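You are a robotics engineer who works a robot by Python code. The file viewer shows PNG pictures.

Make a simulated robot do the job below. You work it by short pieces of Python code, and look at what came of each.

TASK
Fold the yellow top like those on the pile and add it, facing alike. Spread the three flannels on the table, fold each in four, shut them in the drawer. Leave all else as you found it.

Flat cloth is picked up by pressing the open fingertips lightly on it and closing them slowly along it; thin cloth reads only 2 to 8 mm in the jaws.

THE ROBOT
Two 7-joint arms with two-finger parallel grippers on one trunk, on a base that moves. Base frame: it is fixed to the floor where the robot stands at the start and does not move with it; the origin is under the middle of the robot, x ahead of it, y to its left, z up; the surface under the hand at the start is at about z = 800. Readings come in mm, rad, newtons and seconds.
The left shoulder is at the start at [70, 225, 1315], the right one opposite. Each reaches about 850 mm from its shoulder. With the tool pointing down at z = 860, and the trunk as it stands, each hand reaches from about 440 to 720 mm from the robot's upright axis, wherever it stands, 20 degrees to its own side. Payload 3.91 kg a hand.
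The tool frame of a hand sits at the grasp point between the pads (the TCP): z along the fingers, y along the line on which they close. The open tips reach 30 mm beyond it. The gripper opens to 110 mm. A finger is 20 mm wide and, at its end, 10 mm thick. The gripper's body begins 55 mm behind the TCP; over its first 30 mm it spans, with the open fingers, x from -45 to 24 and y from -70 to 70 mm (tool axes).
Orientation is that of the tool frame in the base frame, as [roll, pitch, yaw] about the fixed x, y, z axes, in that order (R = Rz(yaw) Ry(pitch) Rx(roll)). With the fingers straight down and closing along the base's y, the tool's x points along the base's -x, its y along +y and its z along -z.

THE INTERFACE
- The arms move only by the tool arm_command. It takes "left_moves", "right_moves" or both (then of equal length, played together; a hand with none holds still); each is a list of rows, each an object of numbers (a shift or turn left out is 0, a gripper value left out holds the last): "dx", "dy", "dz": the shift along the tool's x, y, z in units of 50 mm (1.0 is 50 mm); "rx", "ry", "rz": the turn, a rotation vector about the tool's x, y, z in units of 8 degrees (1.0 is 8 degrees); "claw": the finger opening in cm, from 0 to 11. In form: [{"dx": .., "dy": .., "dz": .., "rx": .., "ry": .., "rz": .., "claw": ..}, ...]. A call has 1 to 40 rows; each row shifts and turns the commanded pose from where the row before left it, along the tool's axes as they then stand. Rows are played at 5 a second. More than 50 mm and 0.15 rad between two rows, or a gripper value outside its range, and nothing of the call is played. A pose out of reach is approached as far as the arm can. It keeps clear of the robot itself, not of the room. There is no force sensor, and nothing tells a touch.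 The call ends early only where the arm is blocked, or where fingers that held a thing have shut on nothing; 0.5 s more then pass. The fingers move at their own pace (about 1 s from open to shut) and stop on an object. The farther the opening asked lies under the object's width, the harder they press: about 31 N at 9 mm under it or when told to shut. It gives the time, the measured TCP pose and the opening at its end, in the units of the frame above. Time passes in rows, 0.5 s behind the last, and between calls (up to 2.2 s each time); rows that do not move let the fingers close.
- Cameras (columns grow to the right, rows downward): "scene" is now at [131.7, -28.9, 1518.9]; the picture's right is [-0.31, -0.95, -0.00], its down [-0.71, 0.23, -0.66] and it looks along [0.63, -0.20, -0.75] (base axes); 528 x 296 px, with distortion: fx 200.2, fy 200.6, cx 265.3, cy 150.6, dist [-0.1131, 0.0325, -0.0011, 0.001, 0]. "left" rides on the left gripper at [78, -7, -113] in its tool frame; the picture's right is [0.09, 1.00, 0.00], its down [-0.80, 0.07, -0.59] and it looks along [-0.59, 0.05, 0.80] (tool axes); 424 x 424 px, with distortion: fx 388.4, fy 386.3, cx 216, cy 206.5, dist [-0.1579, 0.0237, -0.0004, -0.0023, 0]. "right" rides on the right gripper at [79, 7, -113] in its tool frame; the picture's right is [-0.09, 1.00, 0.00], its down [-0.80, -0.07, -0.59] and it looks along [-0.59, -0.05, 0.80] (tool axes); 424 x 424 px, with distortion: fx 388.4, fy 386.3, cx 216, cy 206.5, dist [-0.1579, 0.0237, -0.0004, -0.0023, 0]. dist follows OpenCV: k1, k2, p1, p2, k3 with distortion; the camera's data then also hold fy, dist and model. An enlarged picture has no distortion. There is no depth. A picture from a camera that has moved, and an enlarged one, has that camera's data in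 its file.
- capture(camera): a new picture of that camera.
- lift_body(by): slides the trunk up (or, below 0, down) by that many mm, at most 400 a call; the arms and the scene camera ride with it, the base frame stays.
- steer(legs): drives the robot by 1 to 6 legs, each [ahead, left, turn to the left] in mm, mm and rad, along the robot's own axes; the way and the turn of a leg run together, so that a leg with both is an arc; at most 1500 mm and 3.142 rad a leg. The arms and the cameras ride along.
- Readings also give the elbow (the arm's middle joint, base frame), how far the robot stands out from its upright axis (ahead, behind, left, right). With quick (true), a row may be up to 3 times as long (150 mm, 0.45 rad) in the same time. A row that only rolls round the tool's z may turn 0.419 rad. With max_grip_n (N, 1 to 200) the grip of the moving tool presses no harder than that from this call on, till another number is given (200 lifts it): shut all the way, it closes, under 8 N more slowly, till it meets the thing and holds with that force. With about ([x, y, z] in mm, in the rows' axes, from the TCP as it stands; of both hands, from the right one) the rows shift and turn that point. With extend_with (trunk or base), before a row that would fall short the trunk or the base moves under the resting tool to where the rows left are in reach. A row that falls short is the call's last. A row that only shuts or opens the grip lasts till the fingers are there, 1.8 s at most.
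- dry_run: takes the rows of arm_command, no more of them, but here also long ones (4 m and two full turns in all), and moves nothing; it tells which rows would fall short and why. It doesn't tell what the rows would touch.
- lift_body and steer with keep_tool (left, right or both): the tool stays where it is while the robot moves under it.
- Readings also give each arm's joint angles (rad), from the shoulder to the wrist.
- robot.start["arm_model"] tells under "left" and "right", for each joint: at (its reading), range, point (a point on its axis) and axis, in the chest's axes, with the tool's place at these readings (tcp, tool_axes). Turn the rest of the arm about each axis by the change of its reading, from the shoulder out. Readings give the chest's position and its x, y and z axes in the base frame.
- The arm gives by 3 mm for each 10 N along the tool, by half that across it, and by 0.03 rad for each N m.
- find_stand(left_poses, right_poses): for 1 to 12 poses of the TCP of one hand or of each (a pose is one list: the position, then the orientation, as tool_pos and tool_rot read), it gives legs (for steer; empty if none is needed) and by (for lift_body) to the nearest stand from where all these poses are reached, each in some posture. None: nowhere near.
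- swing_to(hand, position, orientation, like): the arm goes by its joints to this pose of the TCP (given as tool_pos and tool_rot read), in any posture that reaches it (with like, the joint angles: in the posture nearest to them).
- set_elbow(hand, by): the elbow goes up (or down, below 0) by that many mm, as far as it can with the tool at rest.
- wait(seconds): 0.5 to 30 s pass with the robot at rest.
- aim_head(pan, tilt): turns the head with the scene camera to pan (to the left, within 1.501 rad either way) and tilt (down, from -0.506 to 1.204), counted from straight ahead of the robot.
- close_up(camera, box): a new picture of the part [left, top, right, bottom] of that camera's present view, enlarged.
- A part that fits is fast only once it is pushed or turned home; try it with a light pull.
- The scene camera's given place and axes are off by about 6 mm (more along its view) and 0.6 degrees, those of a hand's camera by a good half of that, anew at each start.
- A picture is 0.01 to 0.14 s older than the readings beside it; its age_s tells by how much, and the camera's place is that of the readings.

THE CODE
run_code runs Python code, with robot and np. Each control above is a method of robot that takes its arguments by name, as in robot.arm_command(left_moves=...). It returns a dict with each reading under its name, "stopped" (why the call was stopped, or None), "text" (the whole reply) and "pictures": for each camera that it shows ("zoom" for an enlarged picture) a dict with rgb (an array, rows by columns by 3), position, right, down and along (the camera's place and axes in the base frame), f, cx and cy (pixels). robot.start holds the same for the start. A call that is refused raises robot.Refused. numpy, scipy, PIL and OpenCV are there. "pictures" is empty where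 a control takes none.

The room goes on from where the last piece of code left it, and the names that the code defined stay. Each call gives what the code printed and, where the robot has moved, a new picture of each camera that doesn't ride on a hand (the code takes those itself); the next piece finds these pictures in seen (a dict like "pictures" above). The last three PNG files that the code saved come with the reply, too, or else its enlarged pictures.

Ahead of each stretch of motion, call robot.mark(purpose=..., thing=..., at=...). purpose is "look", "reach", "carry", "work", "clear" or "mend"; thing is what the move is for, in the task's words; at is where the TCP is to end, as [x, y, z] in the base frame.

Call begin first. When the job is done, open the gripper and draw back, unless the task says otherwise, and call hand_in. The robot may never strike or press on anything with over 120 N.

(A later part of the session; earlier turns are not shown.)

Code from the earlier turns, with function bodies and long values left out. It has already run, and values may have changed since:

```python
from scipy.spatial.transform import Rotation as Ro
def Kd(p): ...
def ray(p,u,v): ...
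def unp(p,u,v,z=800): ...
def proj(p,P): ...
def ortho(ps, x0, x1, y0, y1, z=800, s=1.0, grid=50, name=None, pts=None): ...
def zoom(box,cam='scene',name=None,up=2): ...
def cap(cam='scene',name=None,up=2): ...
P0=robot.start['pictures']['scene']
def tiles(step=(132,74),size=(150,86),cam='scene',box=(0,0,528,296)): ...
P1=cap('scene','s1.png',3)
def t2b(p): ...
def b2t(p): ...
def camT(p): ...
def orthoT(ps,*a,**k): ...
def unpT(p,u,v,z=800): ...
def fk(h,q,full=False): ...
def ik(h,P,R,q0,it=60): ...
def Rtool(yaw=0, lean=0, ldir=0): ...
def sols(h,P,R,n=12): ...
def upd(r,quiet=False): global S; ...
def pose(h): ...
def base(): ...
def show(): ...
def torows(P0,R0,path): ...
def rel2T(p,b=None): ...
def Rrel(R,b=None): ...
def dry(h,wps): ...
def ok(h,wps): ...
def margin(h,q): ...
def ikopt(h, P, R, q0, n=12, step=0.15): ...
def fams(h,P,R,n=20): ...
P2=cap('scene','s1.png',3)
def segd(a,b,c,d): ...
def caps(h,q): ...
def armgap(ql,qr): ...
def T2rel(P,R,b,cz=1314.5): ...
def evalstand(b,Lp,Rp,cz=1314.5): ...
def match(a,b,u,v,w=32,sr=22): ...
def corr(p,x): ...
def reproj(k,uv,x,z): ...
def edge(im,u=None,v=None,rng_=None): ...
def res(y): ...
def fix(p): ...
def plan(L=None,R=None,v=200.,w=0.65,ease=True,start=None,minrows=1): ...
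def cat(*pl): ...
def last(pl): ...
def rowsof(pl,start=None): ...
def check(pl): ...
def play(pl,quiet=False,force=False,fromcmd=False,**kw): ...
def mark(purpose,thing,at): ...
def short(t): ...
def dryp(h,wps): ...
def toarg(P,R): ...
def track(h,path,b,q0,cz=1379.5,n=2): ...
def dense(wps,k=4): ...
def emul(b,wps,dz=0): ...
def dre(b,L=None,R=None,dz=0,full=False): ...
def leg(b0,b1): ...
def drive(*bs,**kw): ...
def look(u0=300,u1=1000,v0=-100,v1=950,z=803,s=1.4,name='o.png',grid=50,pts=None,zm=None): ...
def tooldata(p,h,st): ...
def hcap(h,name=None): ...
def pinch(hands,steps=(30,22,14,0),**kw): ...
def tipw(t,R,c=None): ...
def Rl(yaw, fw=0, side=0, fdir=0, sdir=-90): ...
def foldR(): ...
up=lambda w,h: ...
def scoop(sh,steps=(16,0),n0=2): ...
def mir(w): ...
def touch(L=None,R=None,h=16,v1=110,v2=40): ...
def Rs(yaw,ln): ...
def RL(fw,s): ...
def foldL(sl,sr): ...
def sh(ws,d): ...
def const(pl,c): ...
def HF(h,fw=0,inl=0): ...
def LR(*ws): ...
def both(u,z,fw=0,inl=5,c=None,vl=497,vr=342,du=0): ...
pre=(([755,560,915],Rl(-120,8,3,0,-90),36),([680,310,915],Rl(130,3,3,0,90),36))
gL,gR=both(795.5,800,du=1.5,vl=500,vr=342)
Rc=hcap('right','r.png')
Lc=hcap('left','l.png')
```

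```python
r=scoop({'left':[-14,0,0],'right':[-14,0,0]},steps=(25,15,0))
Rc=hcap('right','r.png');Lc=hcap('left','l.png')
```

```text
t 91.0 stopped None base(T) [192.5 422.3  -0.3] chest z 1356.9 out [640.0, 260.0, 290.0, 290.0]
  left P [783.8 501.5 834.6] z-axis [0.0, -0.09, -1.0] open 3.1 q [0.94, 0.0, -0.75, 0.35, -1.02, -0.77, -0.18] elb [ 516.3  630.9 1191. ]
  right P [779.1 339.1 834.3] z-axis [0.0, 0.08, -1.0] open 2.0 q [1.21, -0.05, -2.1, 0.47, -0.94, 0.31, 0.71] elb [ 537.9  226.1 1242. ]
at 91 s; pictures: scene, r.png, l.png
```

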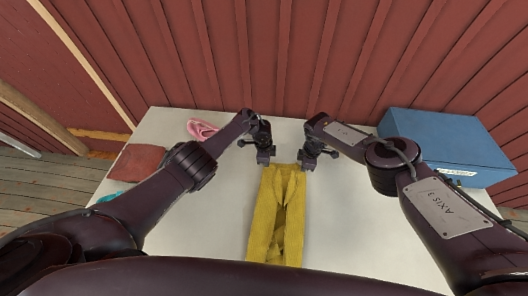

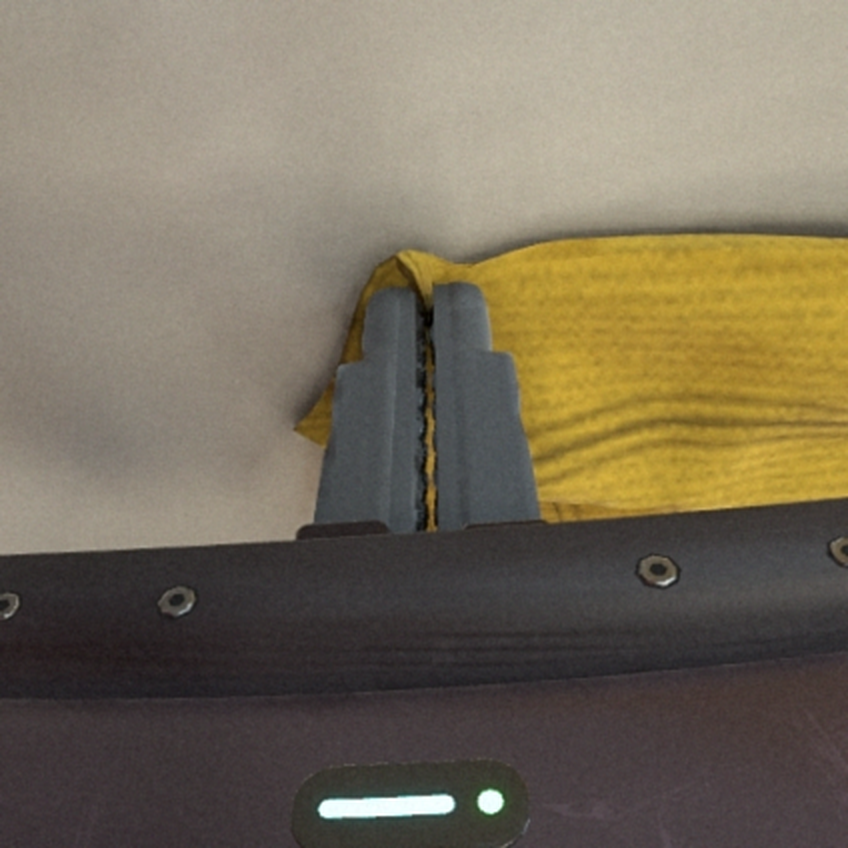

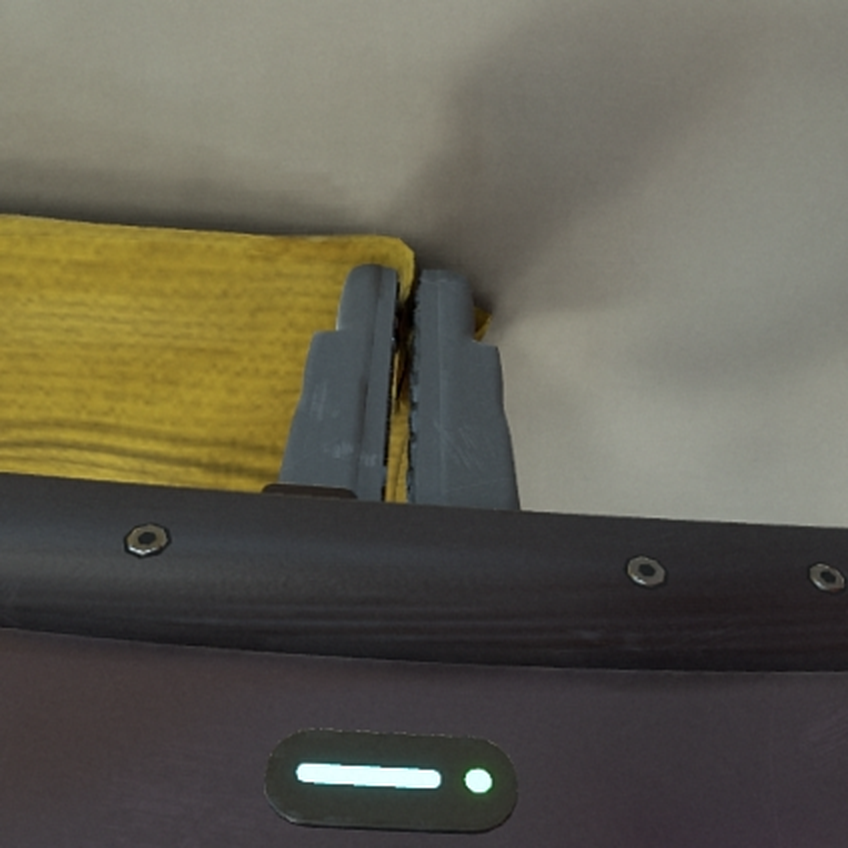

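```python
kw=dict(du=2,vl=501,vr=341)
ws=[both(768,850,0,**kw),both(730,915,5,**kw),both(675,962,14,**kw)]
a=plan(**LR(*ws),v=150)
ws2=[both(u+190,z,f,**kw) for u,z,f in((440,922,26),(402,865,38),(390,830,45))]
print(check(cat(a,plan(**LR(*ws2),start=last(a)))))
mark('work','yellow top: fold in half',[370,421,850])
r=play(a)
Rc=hcap('right','r.png');Lc=hcap('left','l.png')
z=zoom([220,110,350,270],name='z.png')
```

```text
every row is in reach
t 93.5 stopped None base(T) [192.5 422.4  -0.3] chest z 1357.6 out [510.0, 260.0, 450.0, 440.0]
  left P [666.6 504.4 987.1] z-axis [0.24, -0.09, -0.97] open 3.1 q [1.02, 0.59, -1.26, 1.77, -1.43, -0.62, 1.03] elb [ 492.5  794.7 1227. ]
  right P [662.7 336.5 987.8] z-axis [0.24, 0.09, -0.97] open 2.0 q [1.5, 0.57, -1.86, 1.84, -1.09, -0.35, 1.21] elb [ 523.    47.7 1333. ]
  err {'left': array([-3.1,  0.8, -3.9]), 'right': array([-3. , -2. , -3.2])} rows 9
at 94 s; pictures: scene, r.png, l.png, z.png
```

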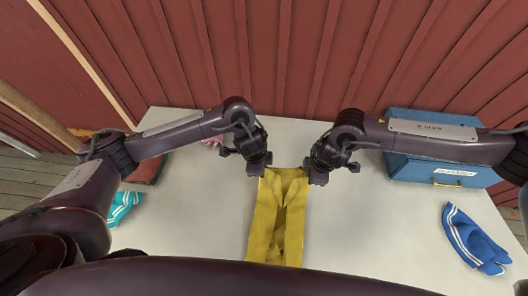

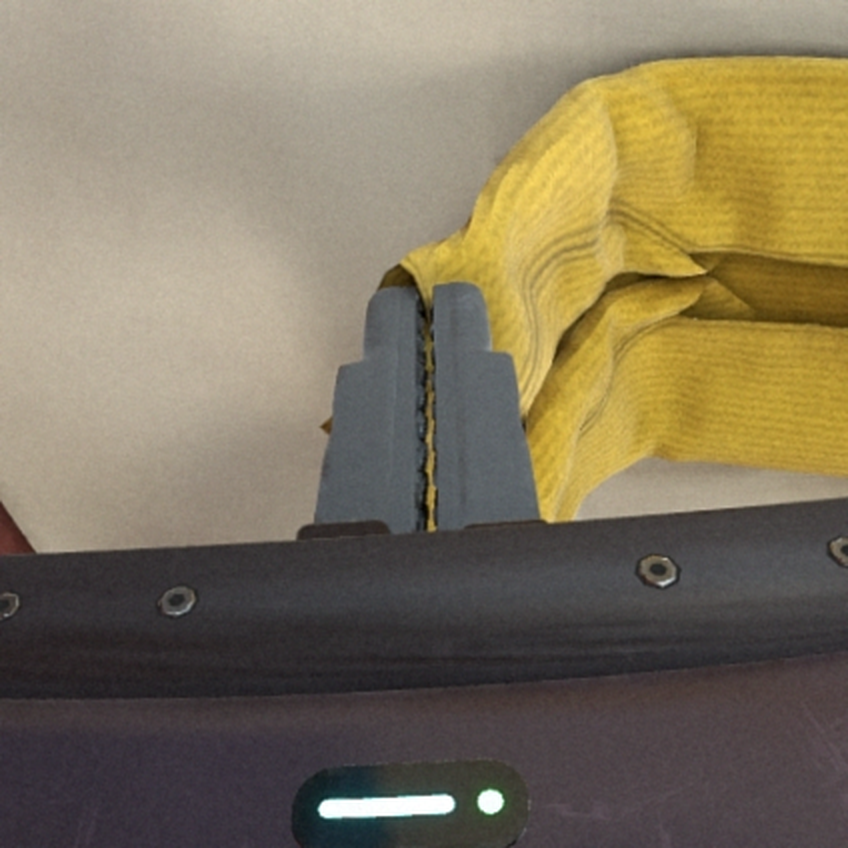

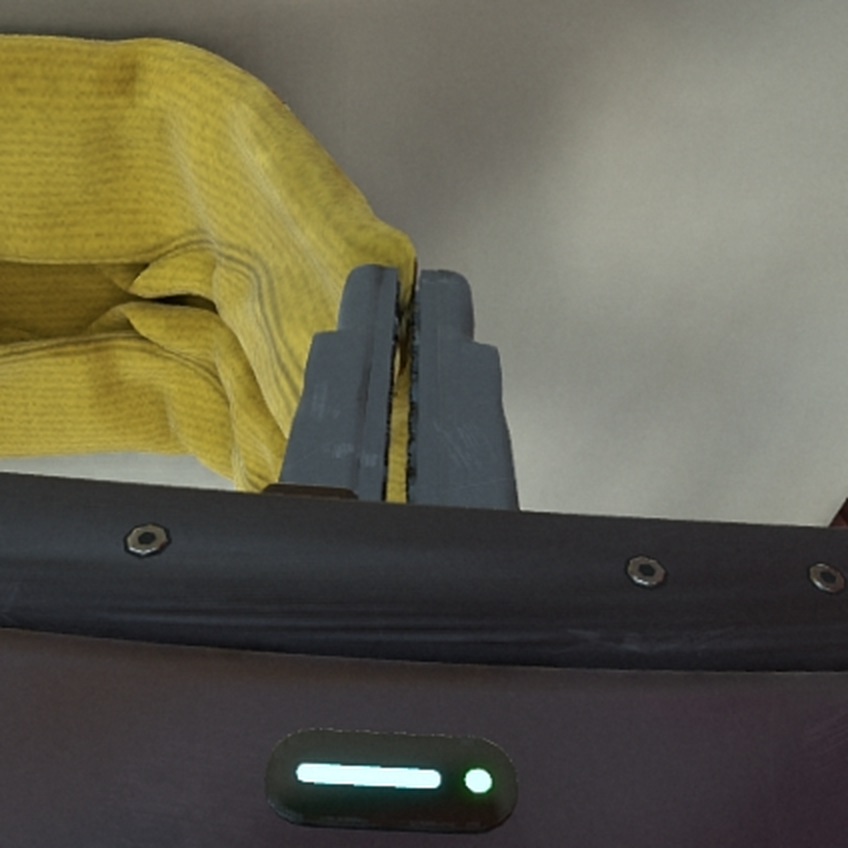

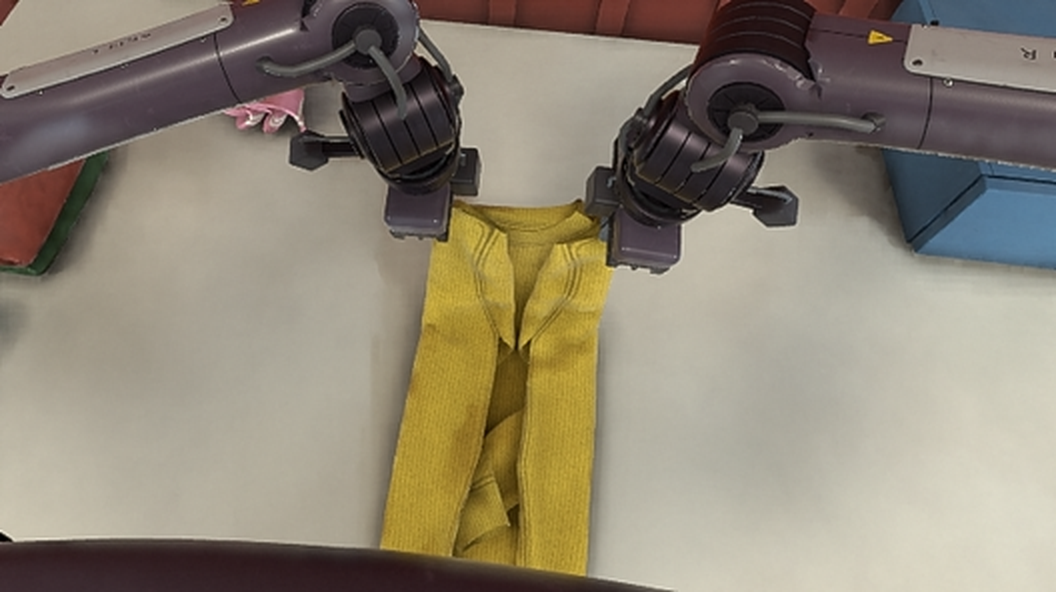

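```python
b=base();drive([b[0]-190,b[1]+4,0])
V=look(300,900,200,700,s=1.6)
Rc=hcap('right','r.png');Lc=hcap('left','l.png')
```

```text
t 95.9 stopped None base(T) [  7.1 425.2   0.1] chest z 1357.6 out [510.0, 260.0, 450.0, 440.0]
  left P [479.1 513.  987.4] z-axis [0.24, -0.08, -0.97] open 3.1 q [1.02, 0.59, -1.26, 1.77, -1.43, -0.62, 1.03] elb [ 302.7  800.9 1227. ]
  right P [476.8 345.  987.9] z-axis [0.24, 0.09, -0.97] open 2.0 q [1.5, 0.57, -1.86, 1.83, -1.09, -0.35, 1.21] elb [ 341.    55.7 1333.1]
  took 2.4 [[-190.01, 3.52, 0.01]]
at 96 s; pictures: scene, o.png, r.png, l.png
```

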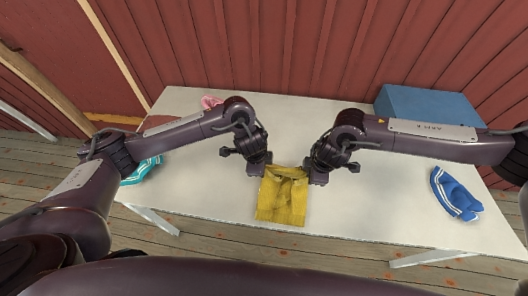

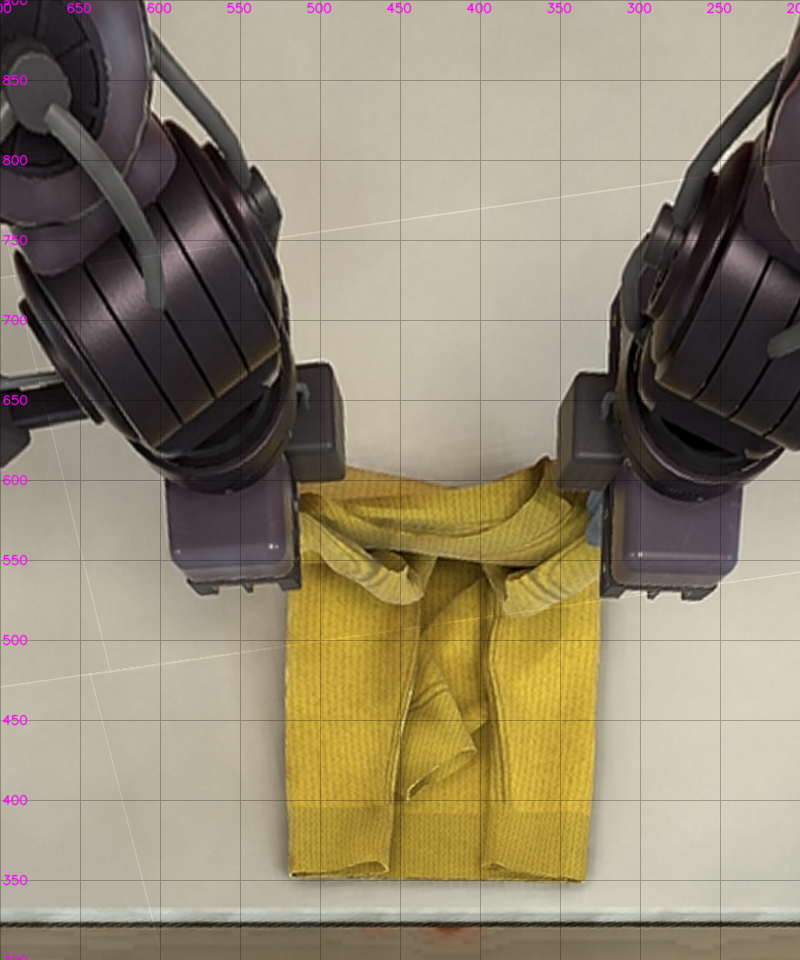

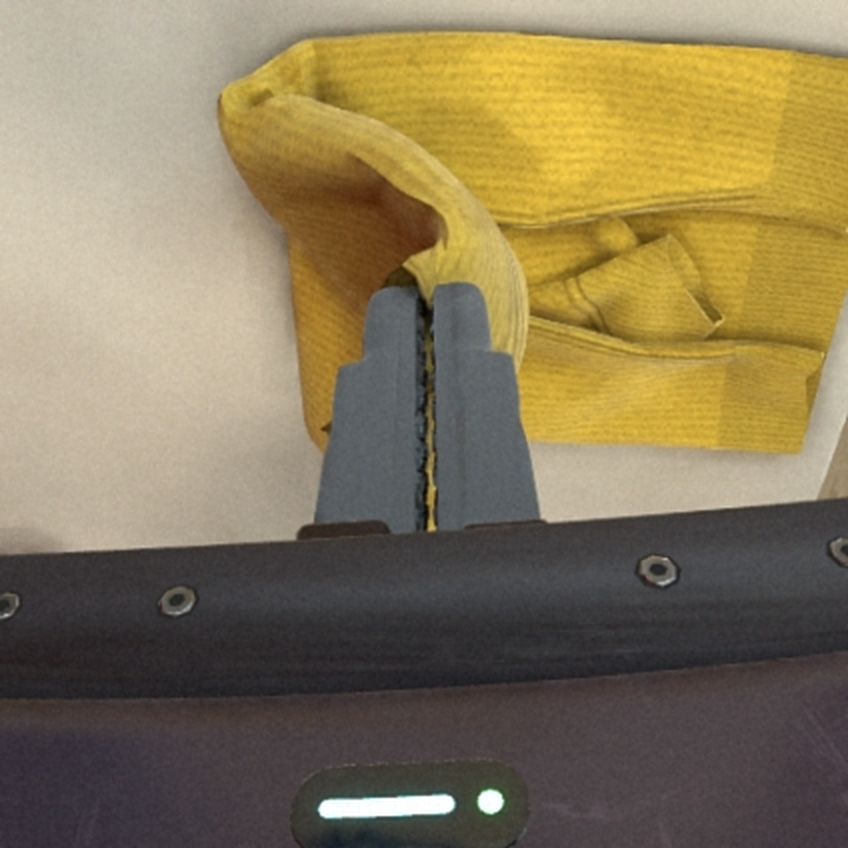

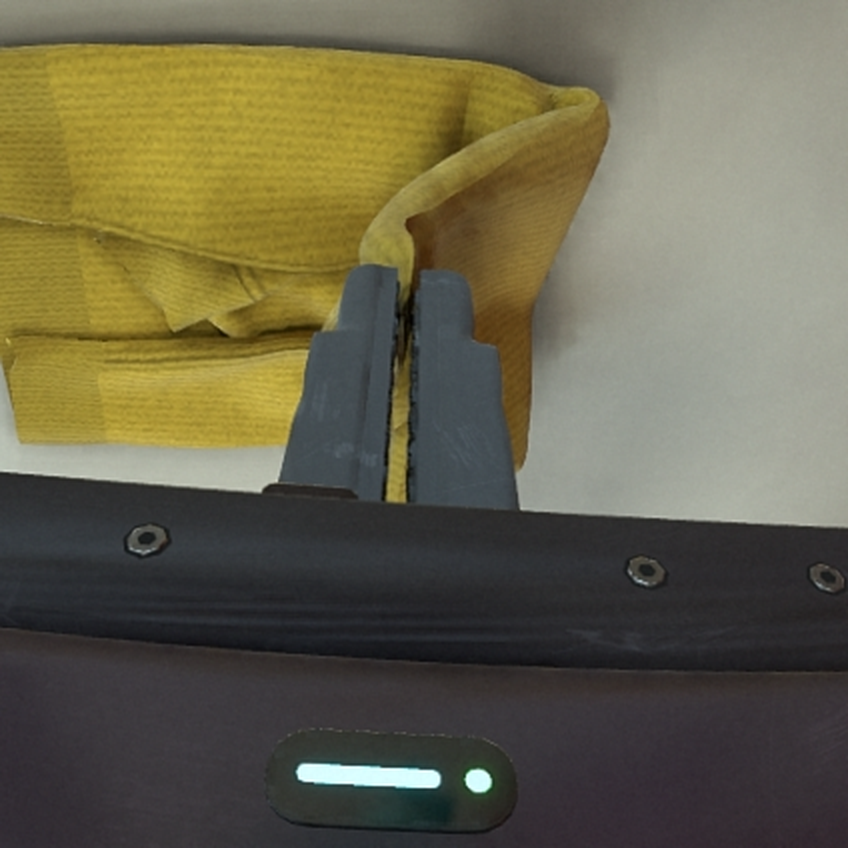

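```python
kw=dict(du=-1,vl=507,vr=347)
ws2=[both(u,z,f,**kw) for u,z,f in((438,920,26),(400,865,40),(385,828,50))]
r=play(plan(**LR(*ws2),v=120,w=0.5))
V=look(300,700,250,650,z=815,s=2.2)
Rc=hcap('right','r.png');Lc=hcap('left','l.png')
```

```text
t 100.1 stopped None base(T) [  7.2 425.2   0.1] chest z 1357.9 out [380.0, 260.0, 400.0, 390.0]
  left P [361.8 508.5 847. ] z-axis [0.77, -0.06, -0.64] open 3.1 q [0.96, 0.36, -2.56, 1.74, 1.15, -1.25, -0.13] elb [ 302.3  746.6 1182. ]
  right P [363.7 345.4 846.8] z-axis [0.76, 0.06, -0.64] open 2.0 q [0.98, 0.36, -2.56, 1.75, 1.1, -1.25, -0.09] elb [ 306.3  106.4 1185. ]
  err {'left': array([ 0.8, -0.2, -0.2]), 'right': array([ 0.6,  0.1, -0.4])} rows 10
at 100 s; pictures: scene, o.png, r.png, l.png
```

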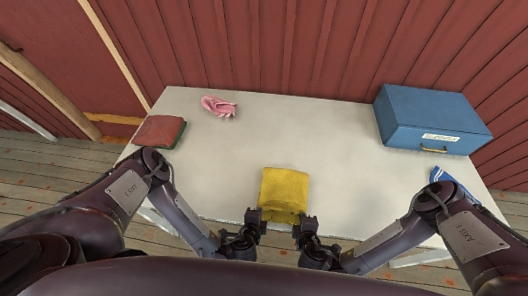

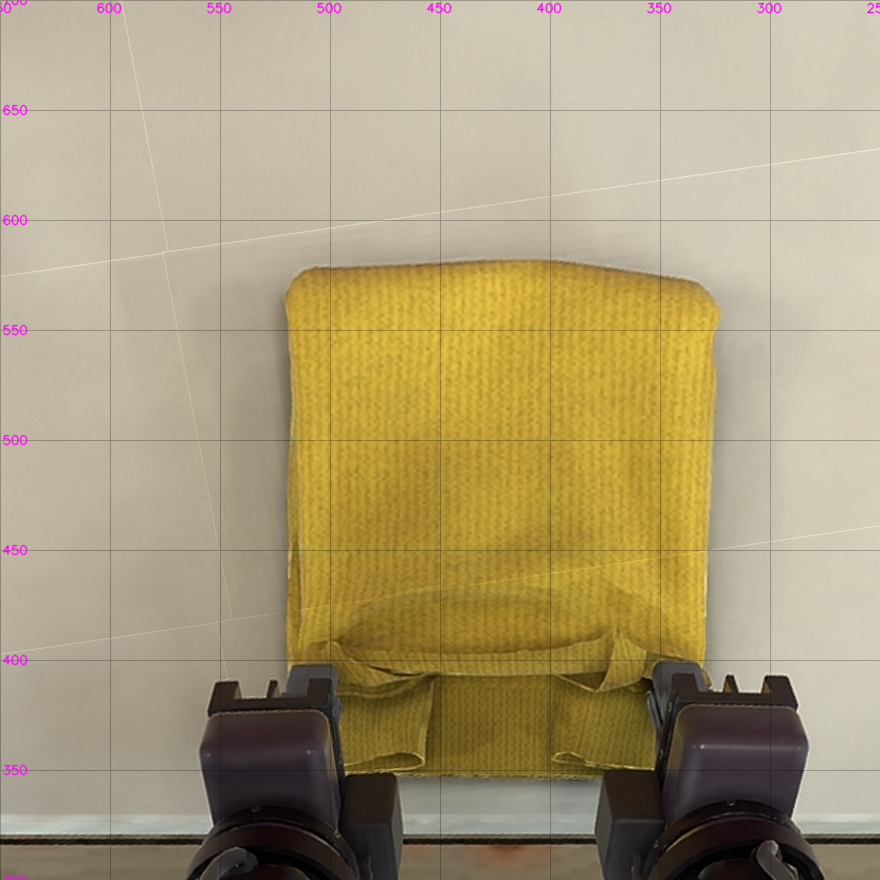

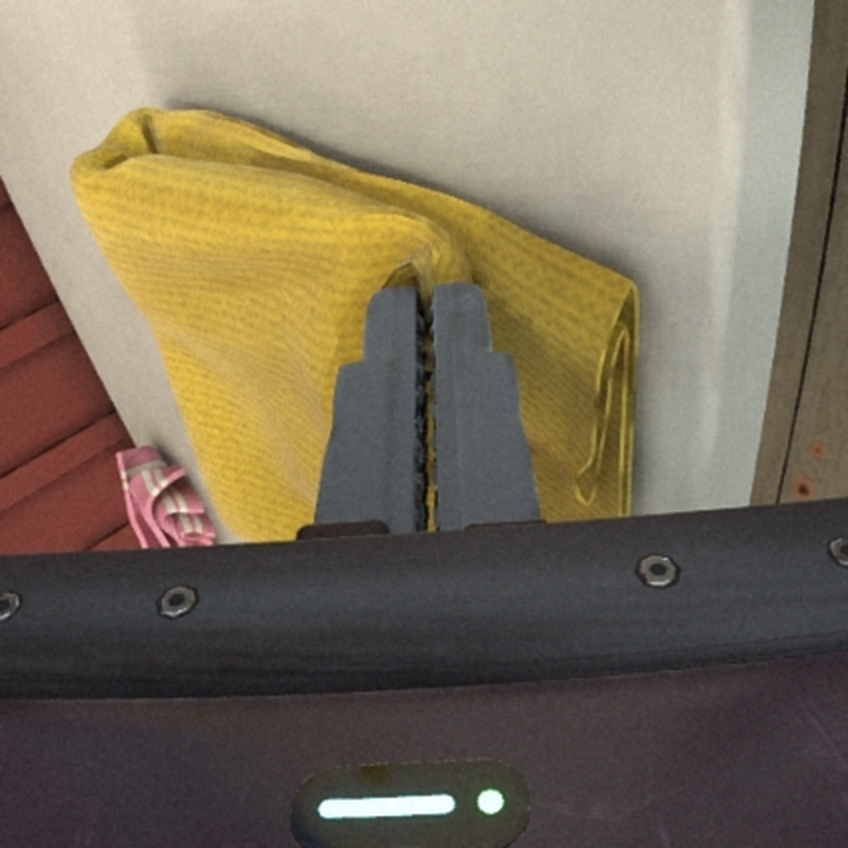

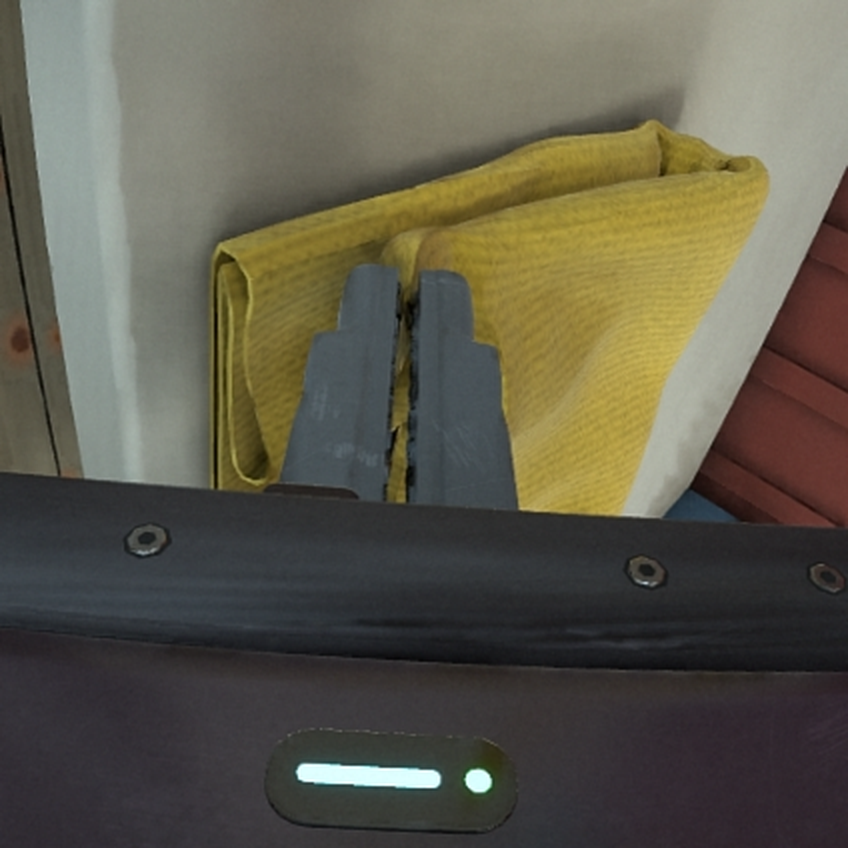

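```python
a=const(plan(**LR(both(382,828,42,c=20,**kw)),v=20,w=0.35,ease=False),20)
ws=[both(372,823,25,c=20,du=-1,vl=500,vr=354),both(350,819,10,c=20,du=-1,vl=494,vr=361),both(325,818,5,c=20,vl=494,vr=361),both(335,860,4,c=40,vl=500,vr=354),both(366,868,4,c=52,vl=507,vr=347)]
b=plan(**LR(*ws),v=90,w=0.5,start=last(a))
mark('work','yellow top: lay the neck flat',[366,427,898])
r=play(cat(a,b))
V=look(300,700,250,650,z=812,s=2.2)
Rc=hcap('right','r.png');Lc=hcap('left','l.png')
```

```text
t 104.2 stopped None base(T) [  7.2 425.2   0.1] chest z 1357.7 out [440.0, 260.0, 450.0, 450.0]
  left P [362.7 510.4 897.8] z-axis [0.07, -0.09, -0.99] open 52.6 q [0.64, 0.6, -1.17, 1.84, -1.41, -0.78, 0.98] elb [ 238.   806.2 1156. ]
  right P [363.  344.  898.5] z-axis [0.08, 0.09, -0.99] open 53.0 q [0.66, 0.6, -1.2, 1.85, -1.4, -0.77, 1.0] elb [ 242.9   45.4 1159. ]
  err {'left': array([-1.2,  0.8, -0. ]), 'right': array([-0.9, -0.4,  0.7])} rows 15
at 104 s; pictures: scene, o.png, r.png, l.png
```

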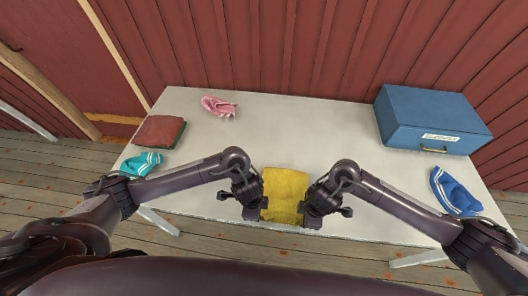

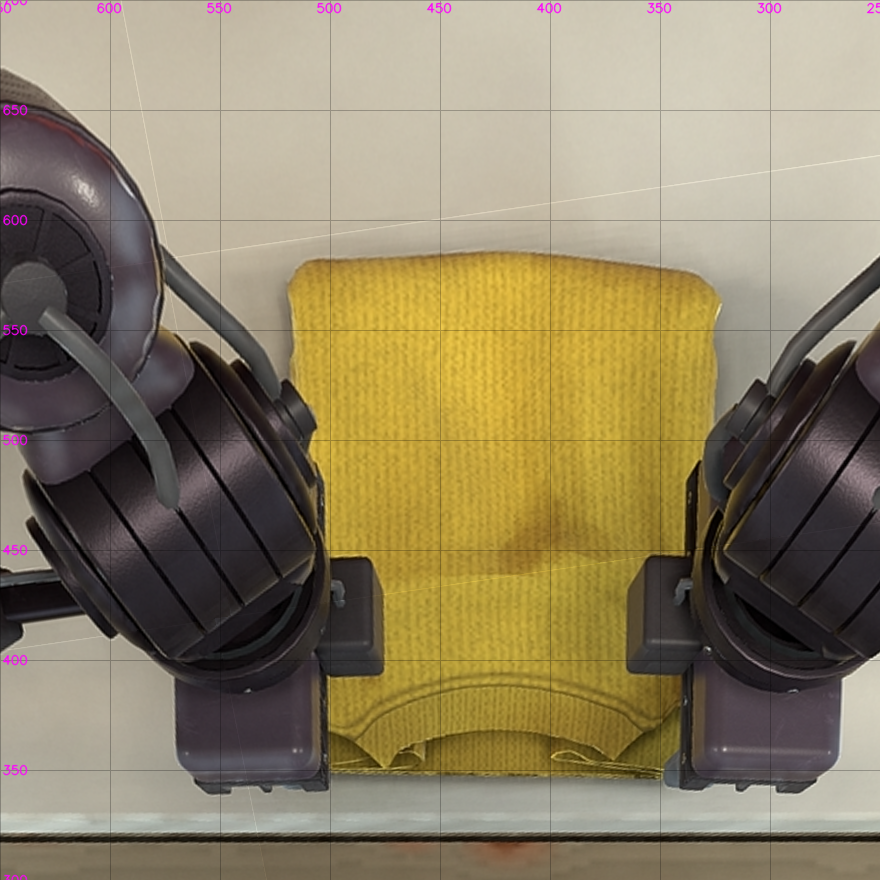

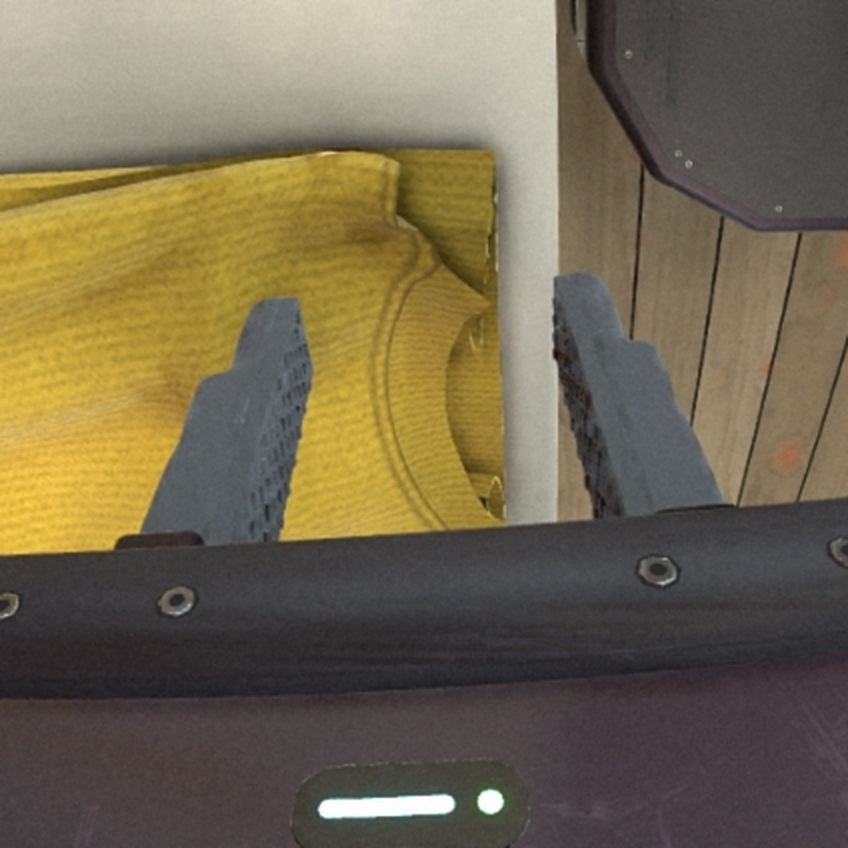

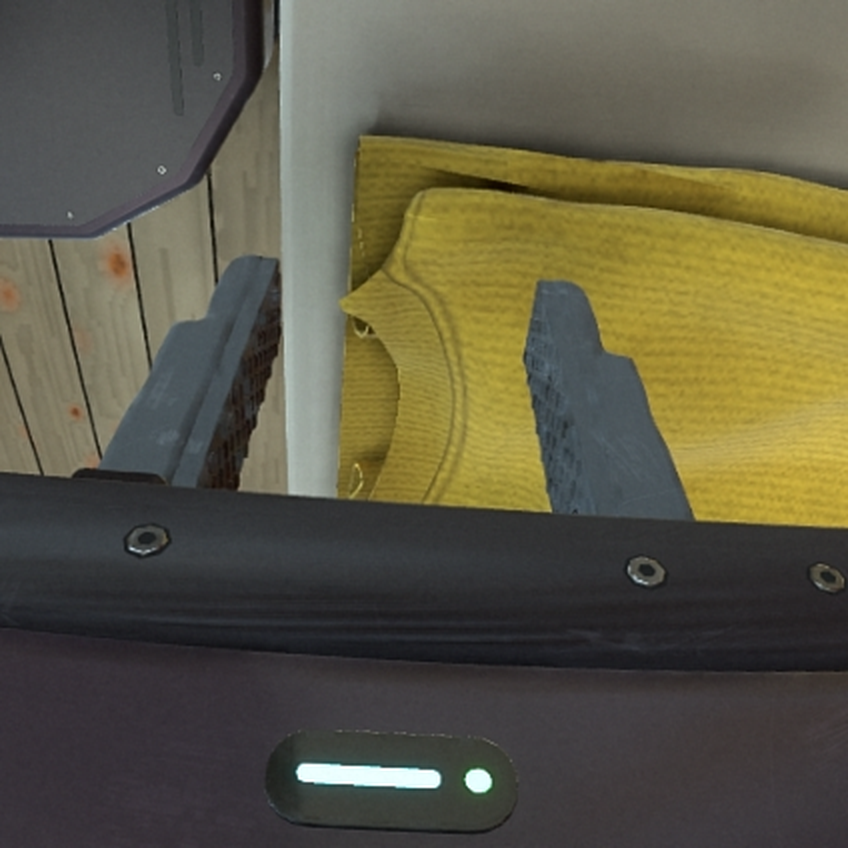

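```python
orthoT(Lc,310,470,420,560,z=810,s=5,grid=10,name='l.png')
orthoT(Rc,310,470,300,440,z=810,s=5,grid=10,name='r.png')
```

```text
at 104 s; pictures: l.png, r.png
```

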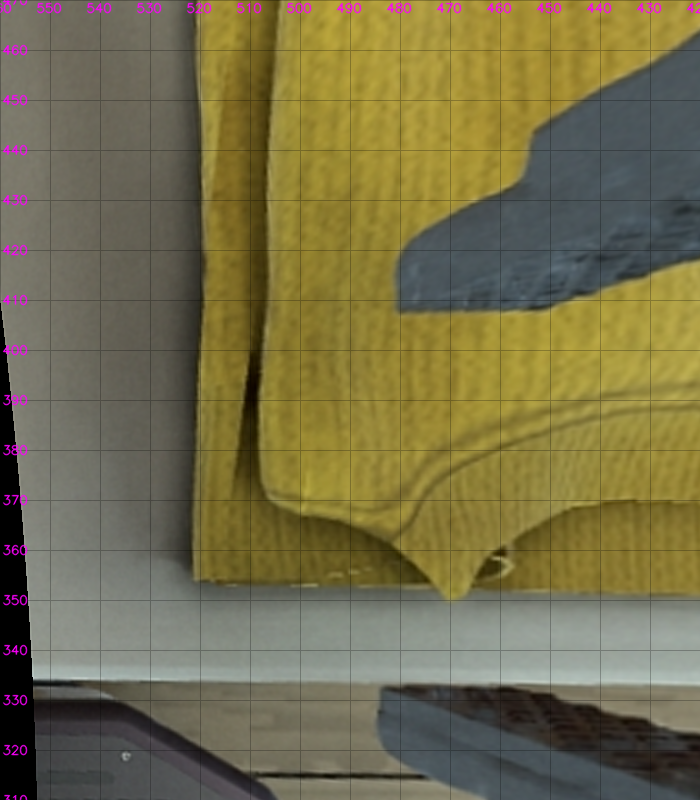

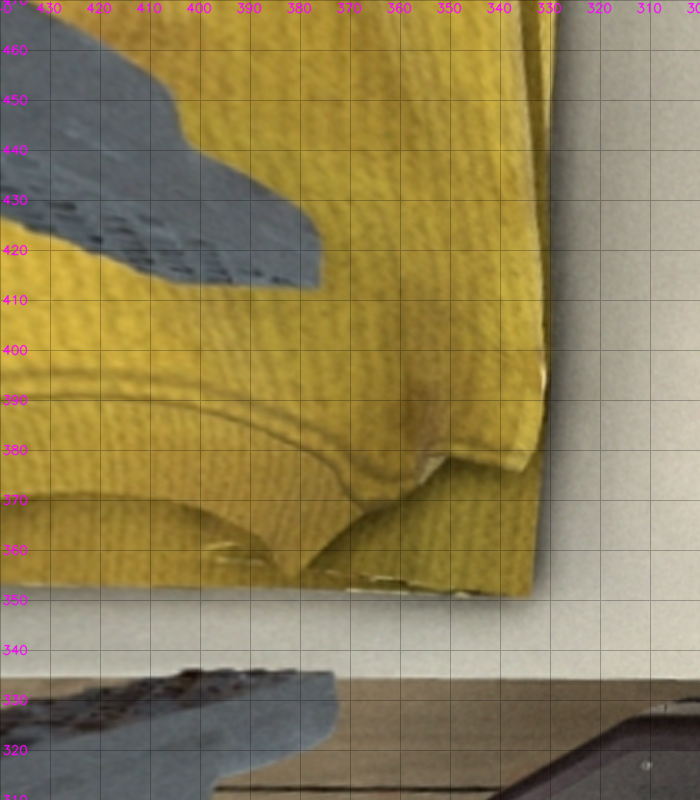

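```python
mark('reach','folded yellow top: open end',[372,425,832])
gL=tipw([373,504,799.5],HF('left',5.5,0),None);gR=tipw([372.5,347,799.5],HF('right',5.5,0),None)
r=touch(L=gL,R=gR,h=26)
Rc=hcap('right','r.png');Lc=hcap('left','l.png')
```

```text
t 105.8 stopped None base(T) [  7.2 425.2   0.1] chest z 1358.5 out [440.0, 260.0, 430.0, 430.0]
  left P [370.7 503.6 833.8] z-axis [0.1, -0.0, -0.99] open 52.6 q [0.66, 0.52, -1.34, 1.63, -1.18, -0.85, 0.83] elb [ 247.3  782.6 1148. ]
  right P [369.8 347.2 833.6] z-axis [0.1, 0.0, -0.99] open 53.0 q [0.68, 0.52, -1.37, 1.63, -1.18, -0.84, 0.84] elb [ 252.1   68.9 1151. ]
  err {'left': array([ 0.5, -0.4,  4.4]), 'right': array([0.2, 0.2, 4.2])} rows 6
at 106 s; pictures: scene, r.png, l.png
```

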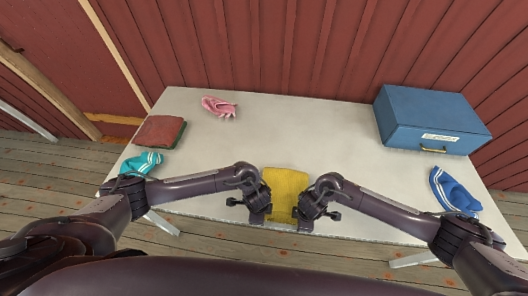

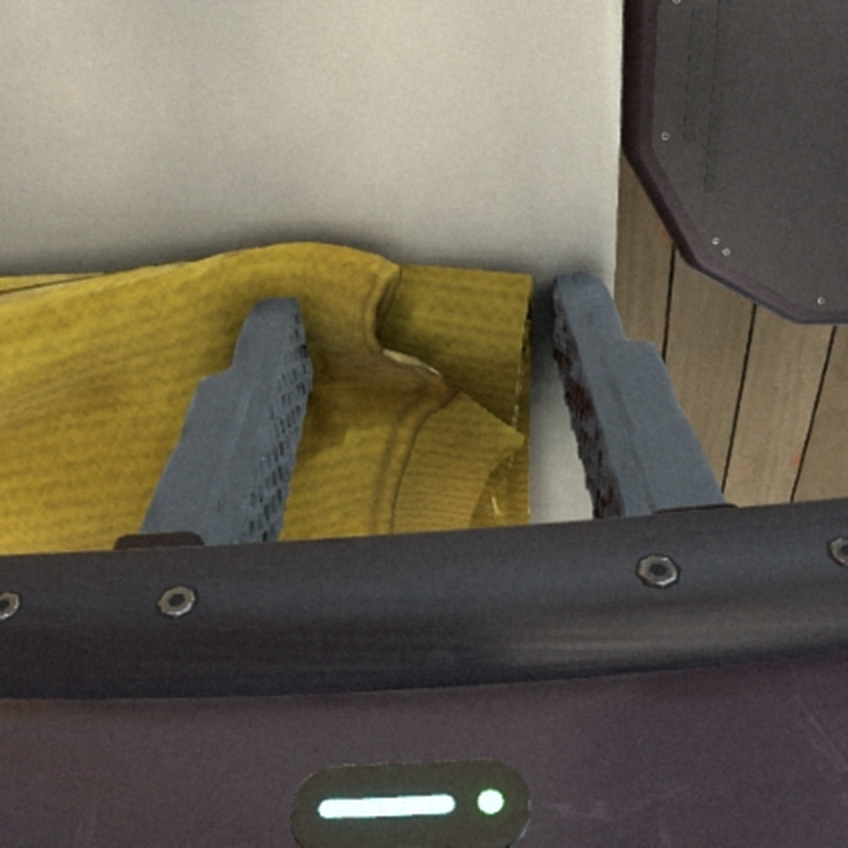

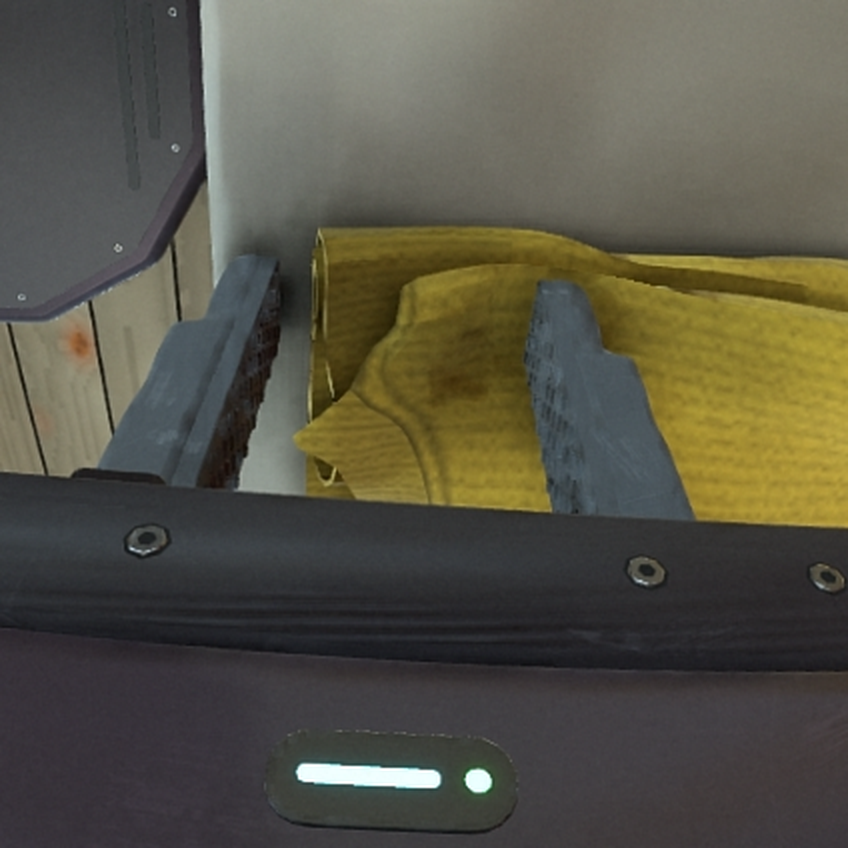

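```python
r=scoop({'left':[20,0,-0.5],'right':[20,0,-0.5]},steps=(43,33,24,15,0))
Rc=hcap('right','r.png');Lc=hcap('left','l.png')
z=zoom([230,150,340,240],name='z.png')
```

```text
t 107.4 stopped None base(T) [  7.  425.3   0.1] chest z 1358.1 out [460.0, 260.0, 420.0, 420.0]
  left P [388.9 502.4 835.6] z-axis [0.1, -0.01, -0.99] open 7.4 q [0.69, 0.5, -1.33, 1.57, -1.19, -0.82, 0.79] elb [ 254.9  776.1 1151. ]
  right P [389.  348.2 835.5] z-axis [0.1, 0.0, -0.99] open 7.0 q [0.71, 0.5, -1.35, 1.57, -1.18, -0.81, 0.8] elb [ 259.    74.5 1154. ]
at 108 s; pictures: scene, r.png, l.png, z.png
```

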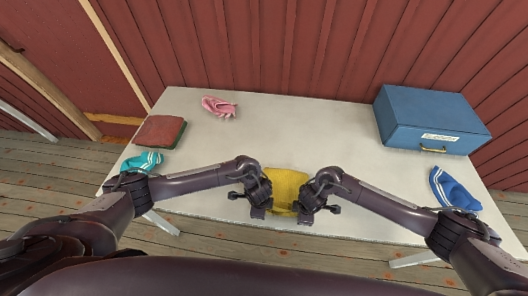

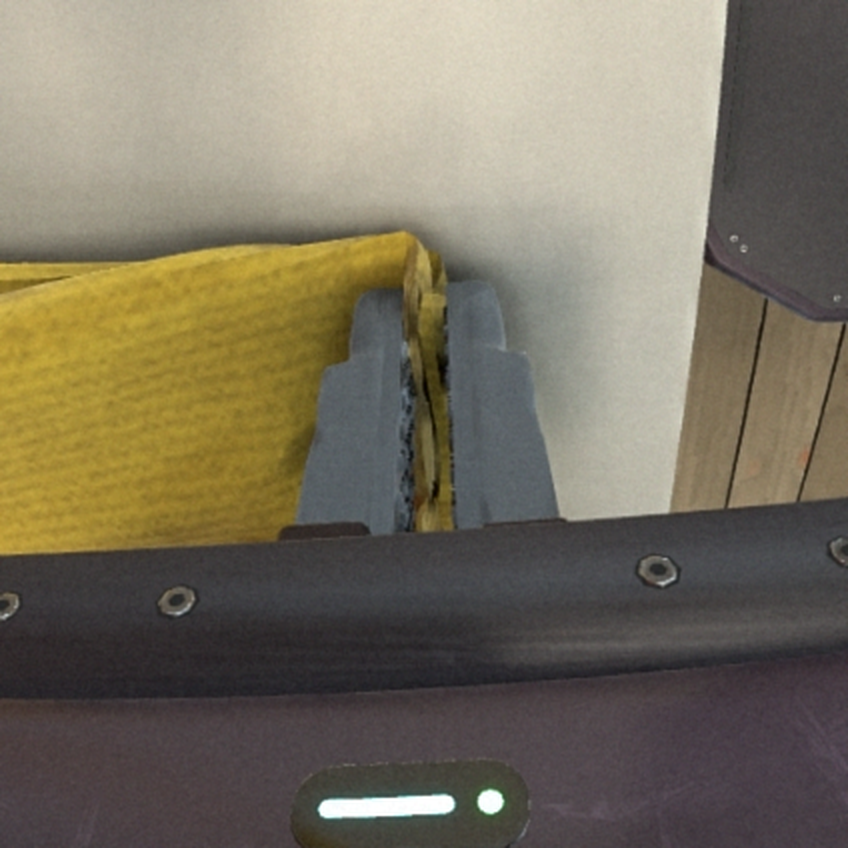

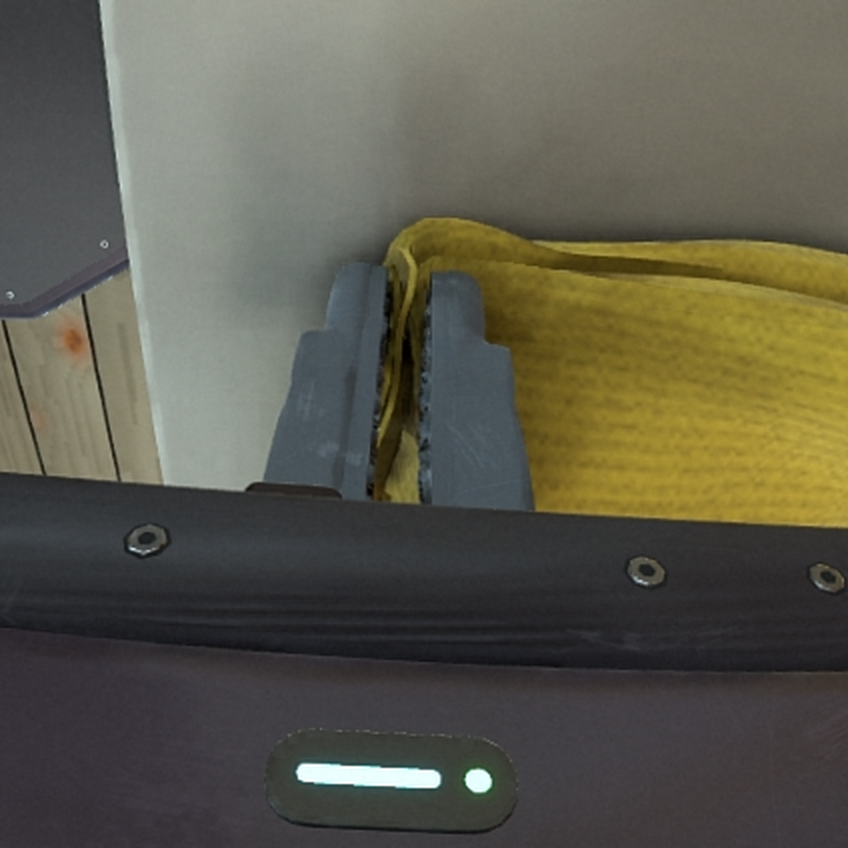

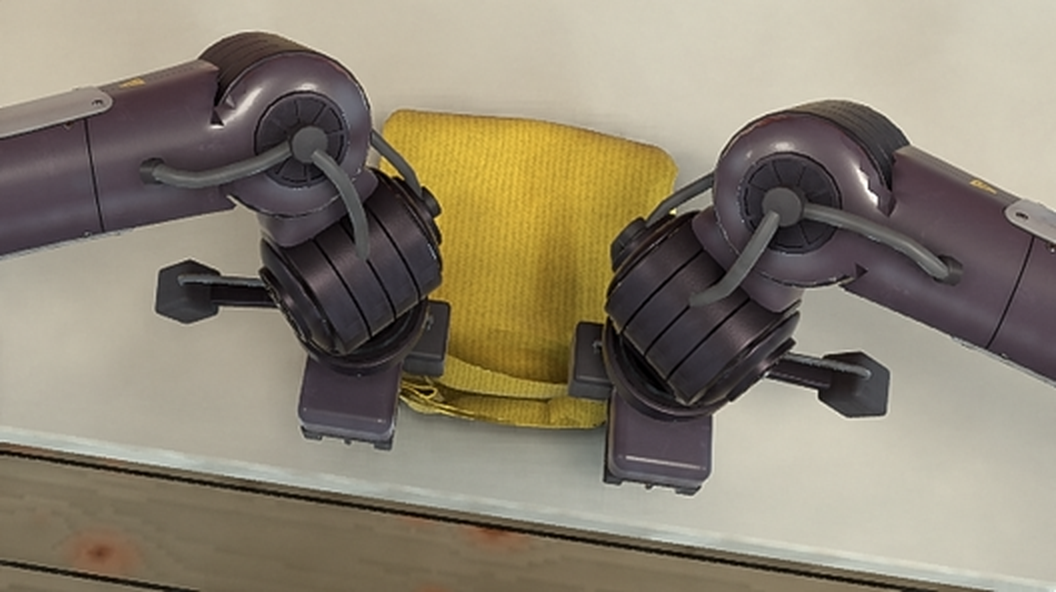

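```python
print('leg feet',unpT(fix(P2),410/3,512/3,0),unpT(fix(P0),978/3,800/3,0))
print('door post base',unpT(fix(P1),610/3,272/3,0),'wall foot',unpT(fix(P1),560/3,255/3,0),'blue table leg',unpT(fix(P1),545/3,250/3,0),unpT(fix(P1),420/3,305/3,0))
Rz90=Ro.from_euler('z',-90,degrees=True).as_matrix()
def onpile(v,z,fw,c=None,ul=776,ur=620,inl=0):
    return tipw([ul,v,z],Rz90@HF('left',fw,inl),c),tipw([ur,v,z],Rz90@HF('right',fw,inl),c)
lift=[both(420,880,10,0,vl=503,vr=348),both(470,960,15,0,vl=503,vr=348),both(490,1010,20,0,vl=503,vr=348)]
a=plan(**LR(*lift),v=150);print(check(a))
for b in([470,1520,-65],[500,1520,-65],[480,1500,-60],[520,1550,-70],[450,1480,-55]):
    ws=[onpile(1000,1090,20),onpile(950,1045,20),onpile(1010,1005,25),onpile(1075,950,35),onpile(1120,895,45),onpile(1135,868,55),onpile(1200,890,55)]
    k=LR(*ws);Lw=[w[0][:2]+(None,) for w in lift[1:]]+emul(b,k['L'],85);Rw=[w[1][:2]+(None,) for w in lift[1:]]+emul(b,k['R'],85)
    print(b,check(plan(L=Lw,R=Rw,v=240,w=0.7))[:260])
```

```text
leg feet [ 372.1 1174.6    0. ] [ 367.8 -430.7    0. ]
door post base [1167.4 2502.     0. ] wall foot [1071.4 2829.2    0. ] blue table leg [1040.2 2933.7    0. ] [ 384.1 2925.4    0. ]
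every row is in reach
[470, 1520, -65] every row is in reach
[500, 1520, -65] every row is in reach
[480, 1500, -60] every row is in reach
[520, 1550, -70] every row is in reach
[450, 1480, -55] right hand would fall short: row 20, 21, 22, 23 (row 20: the arm would meet the robot's body; short by 25.0 mm and 0.105 rad; another posture of the arm reaches the last pose; with extend_with the robot looks for a place from which the rows are in reach)
at 108 s; pictures: scene
```

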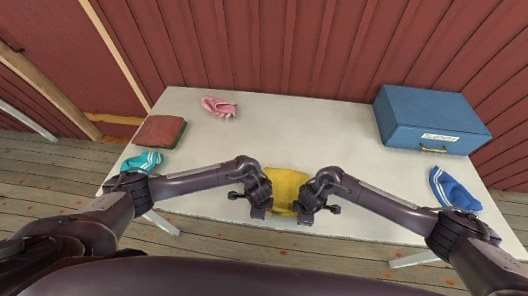

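```python
print(unpT(fix(P1),135/3,455/3,0),unpT(fix(P1),5/3,345/3,0),unpT(fix(P1),5/3,700/3,0),unpT(fix(P1),80/3,715/3,0))
orthoT([fix(P1)],-1200,1300,300,3200,z=0,s=0.45,grid=100,name='o.png')
```

```text
[-793.5 2764.9    0. ] [-1157.9  4032.4     0. ] [-1118.  1873.     0.] [-986.4 1689.     0. ]
at 108 s; pictures: o.png
```

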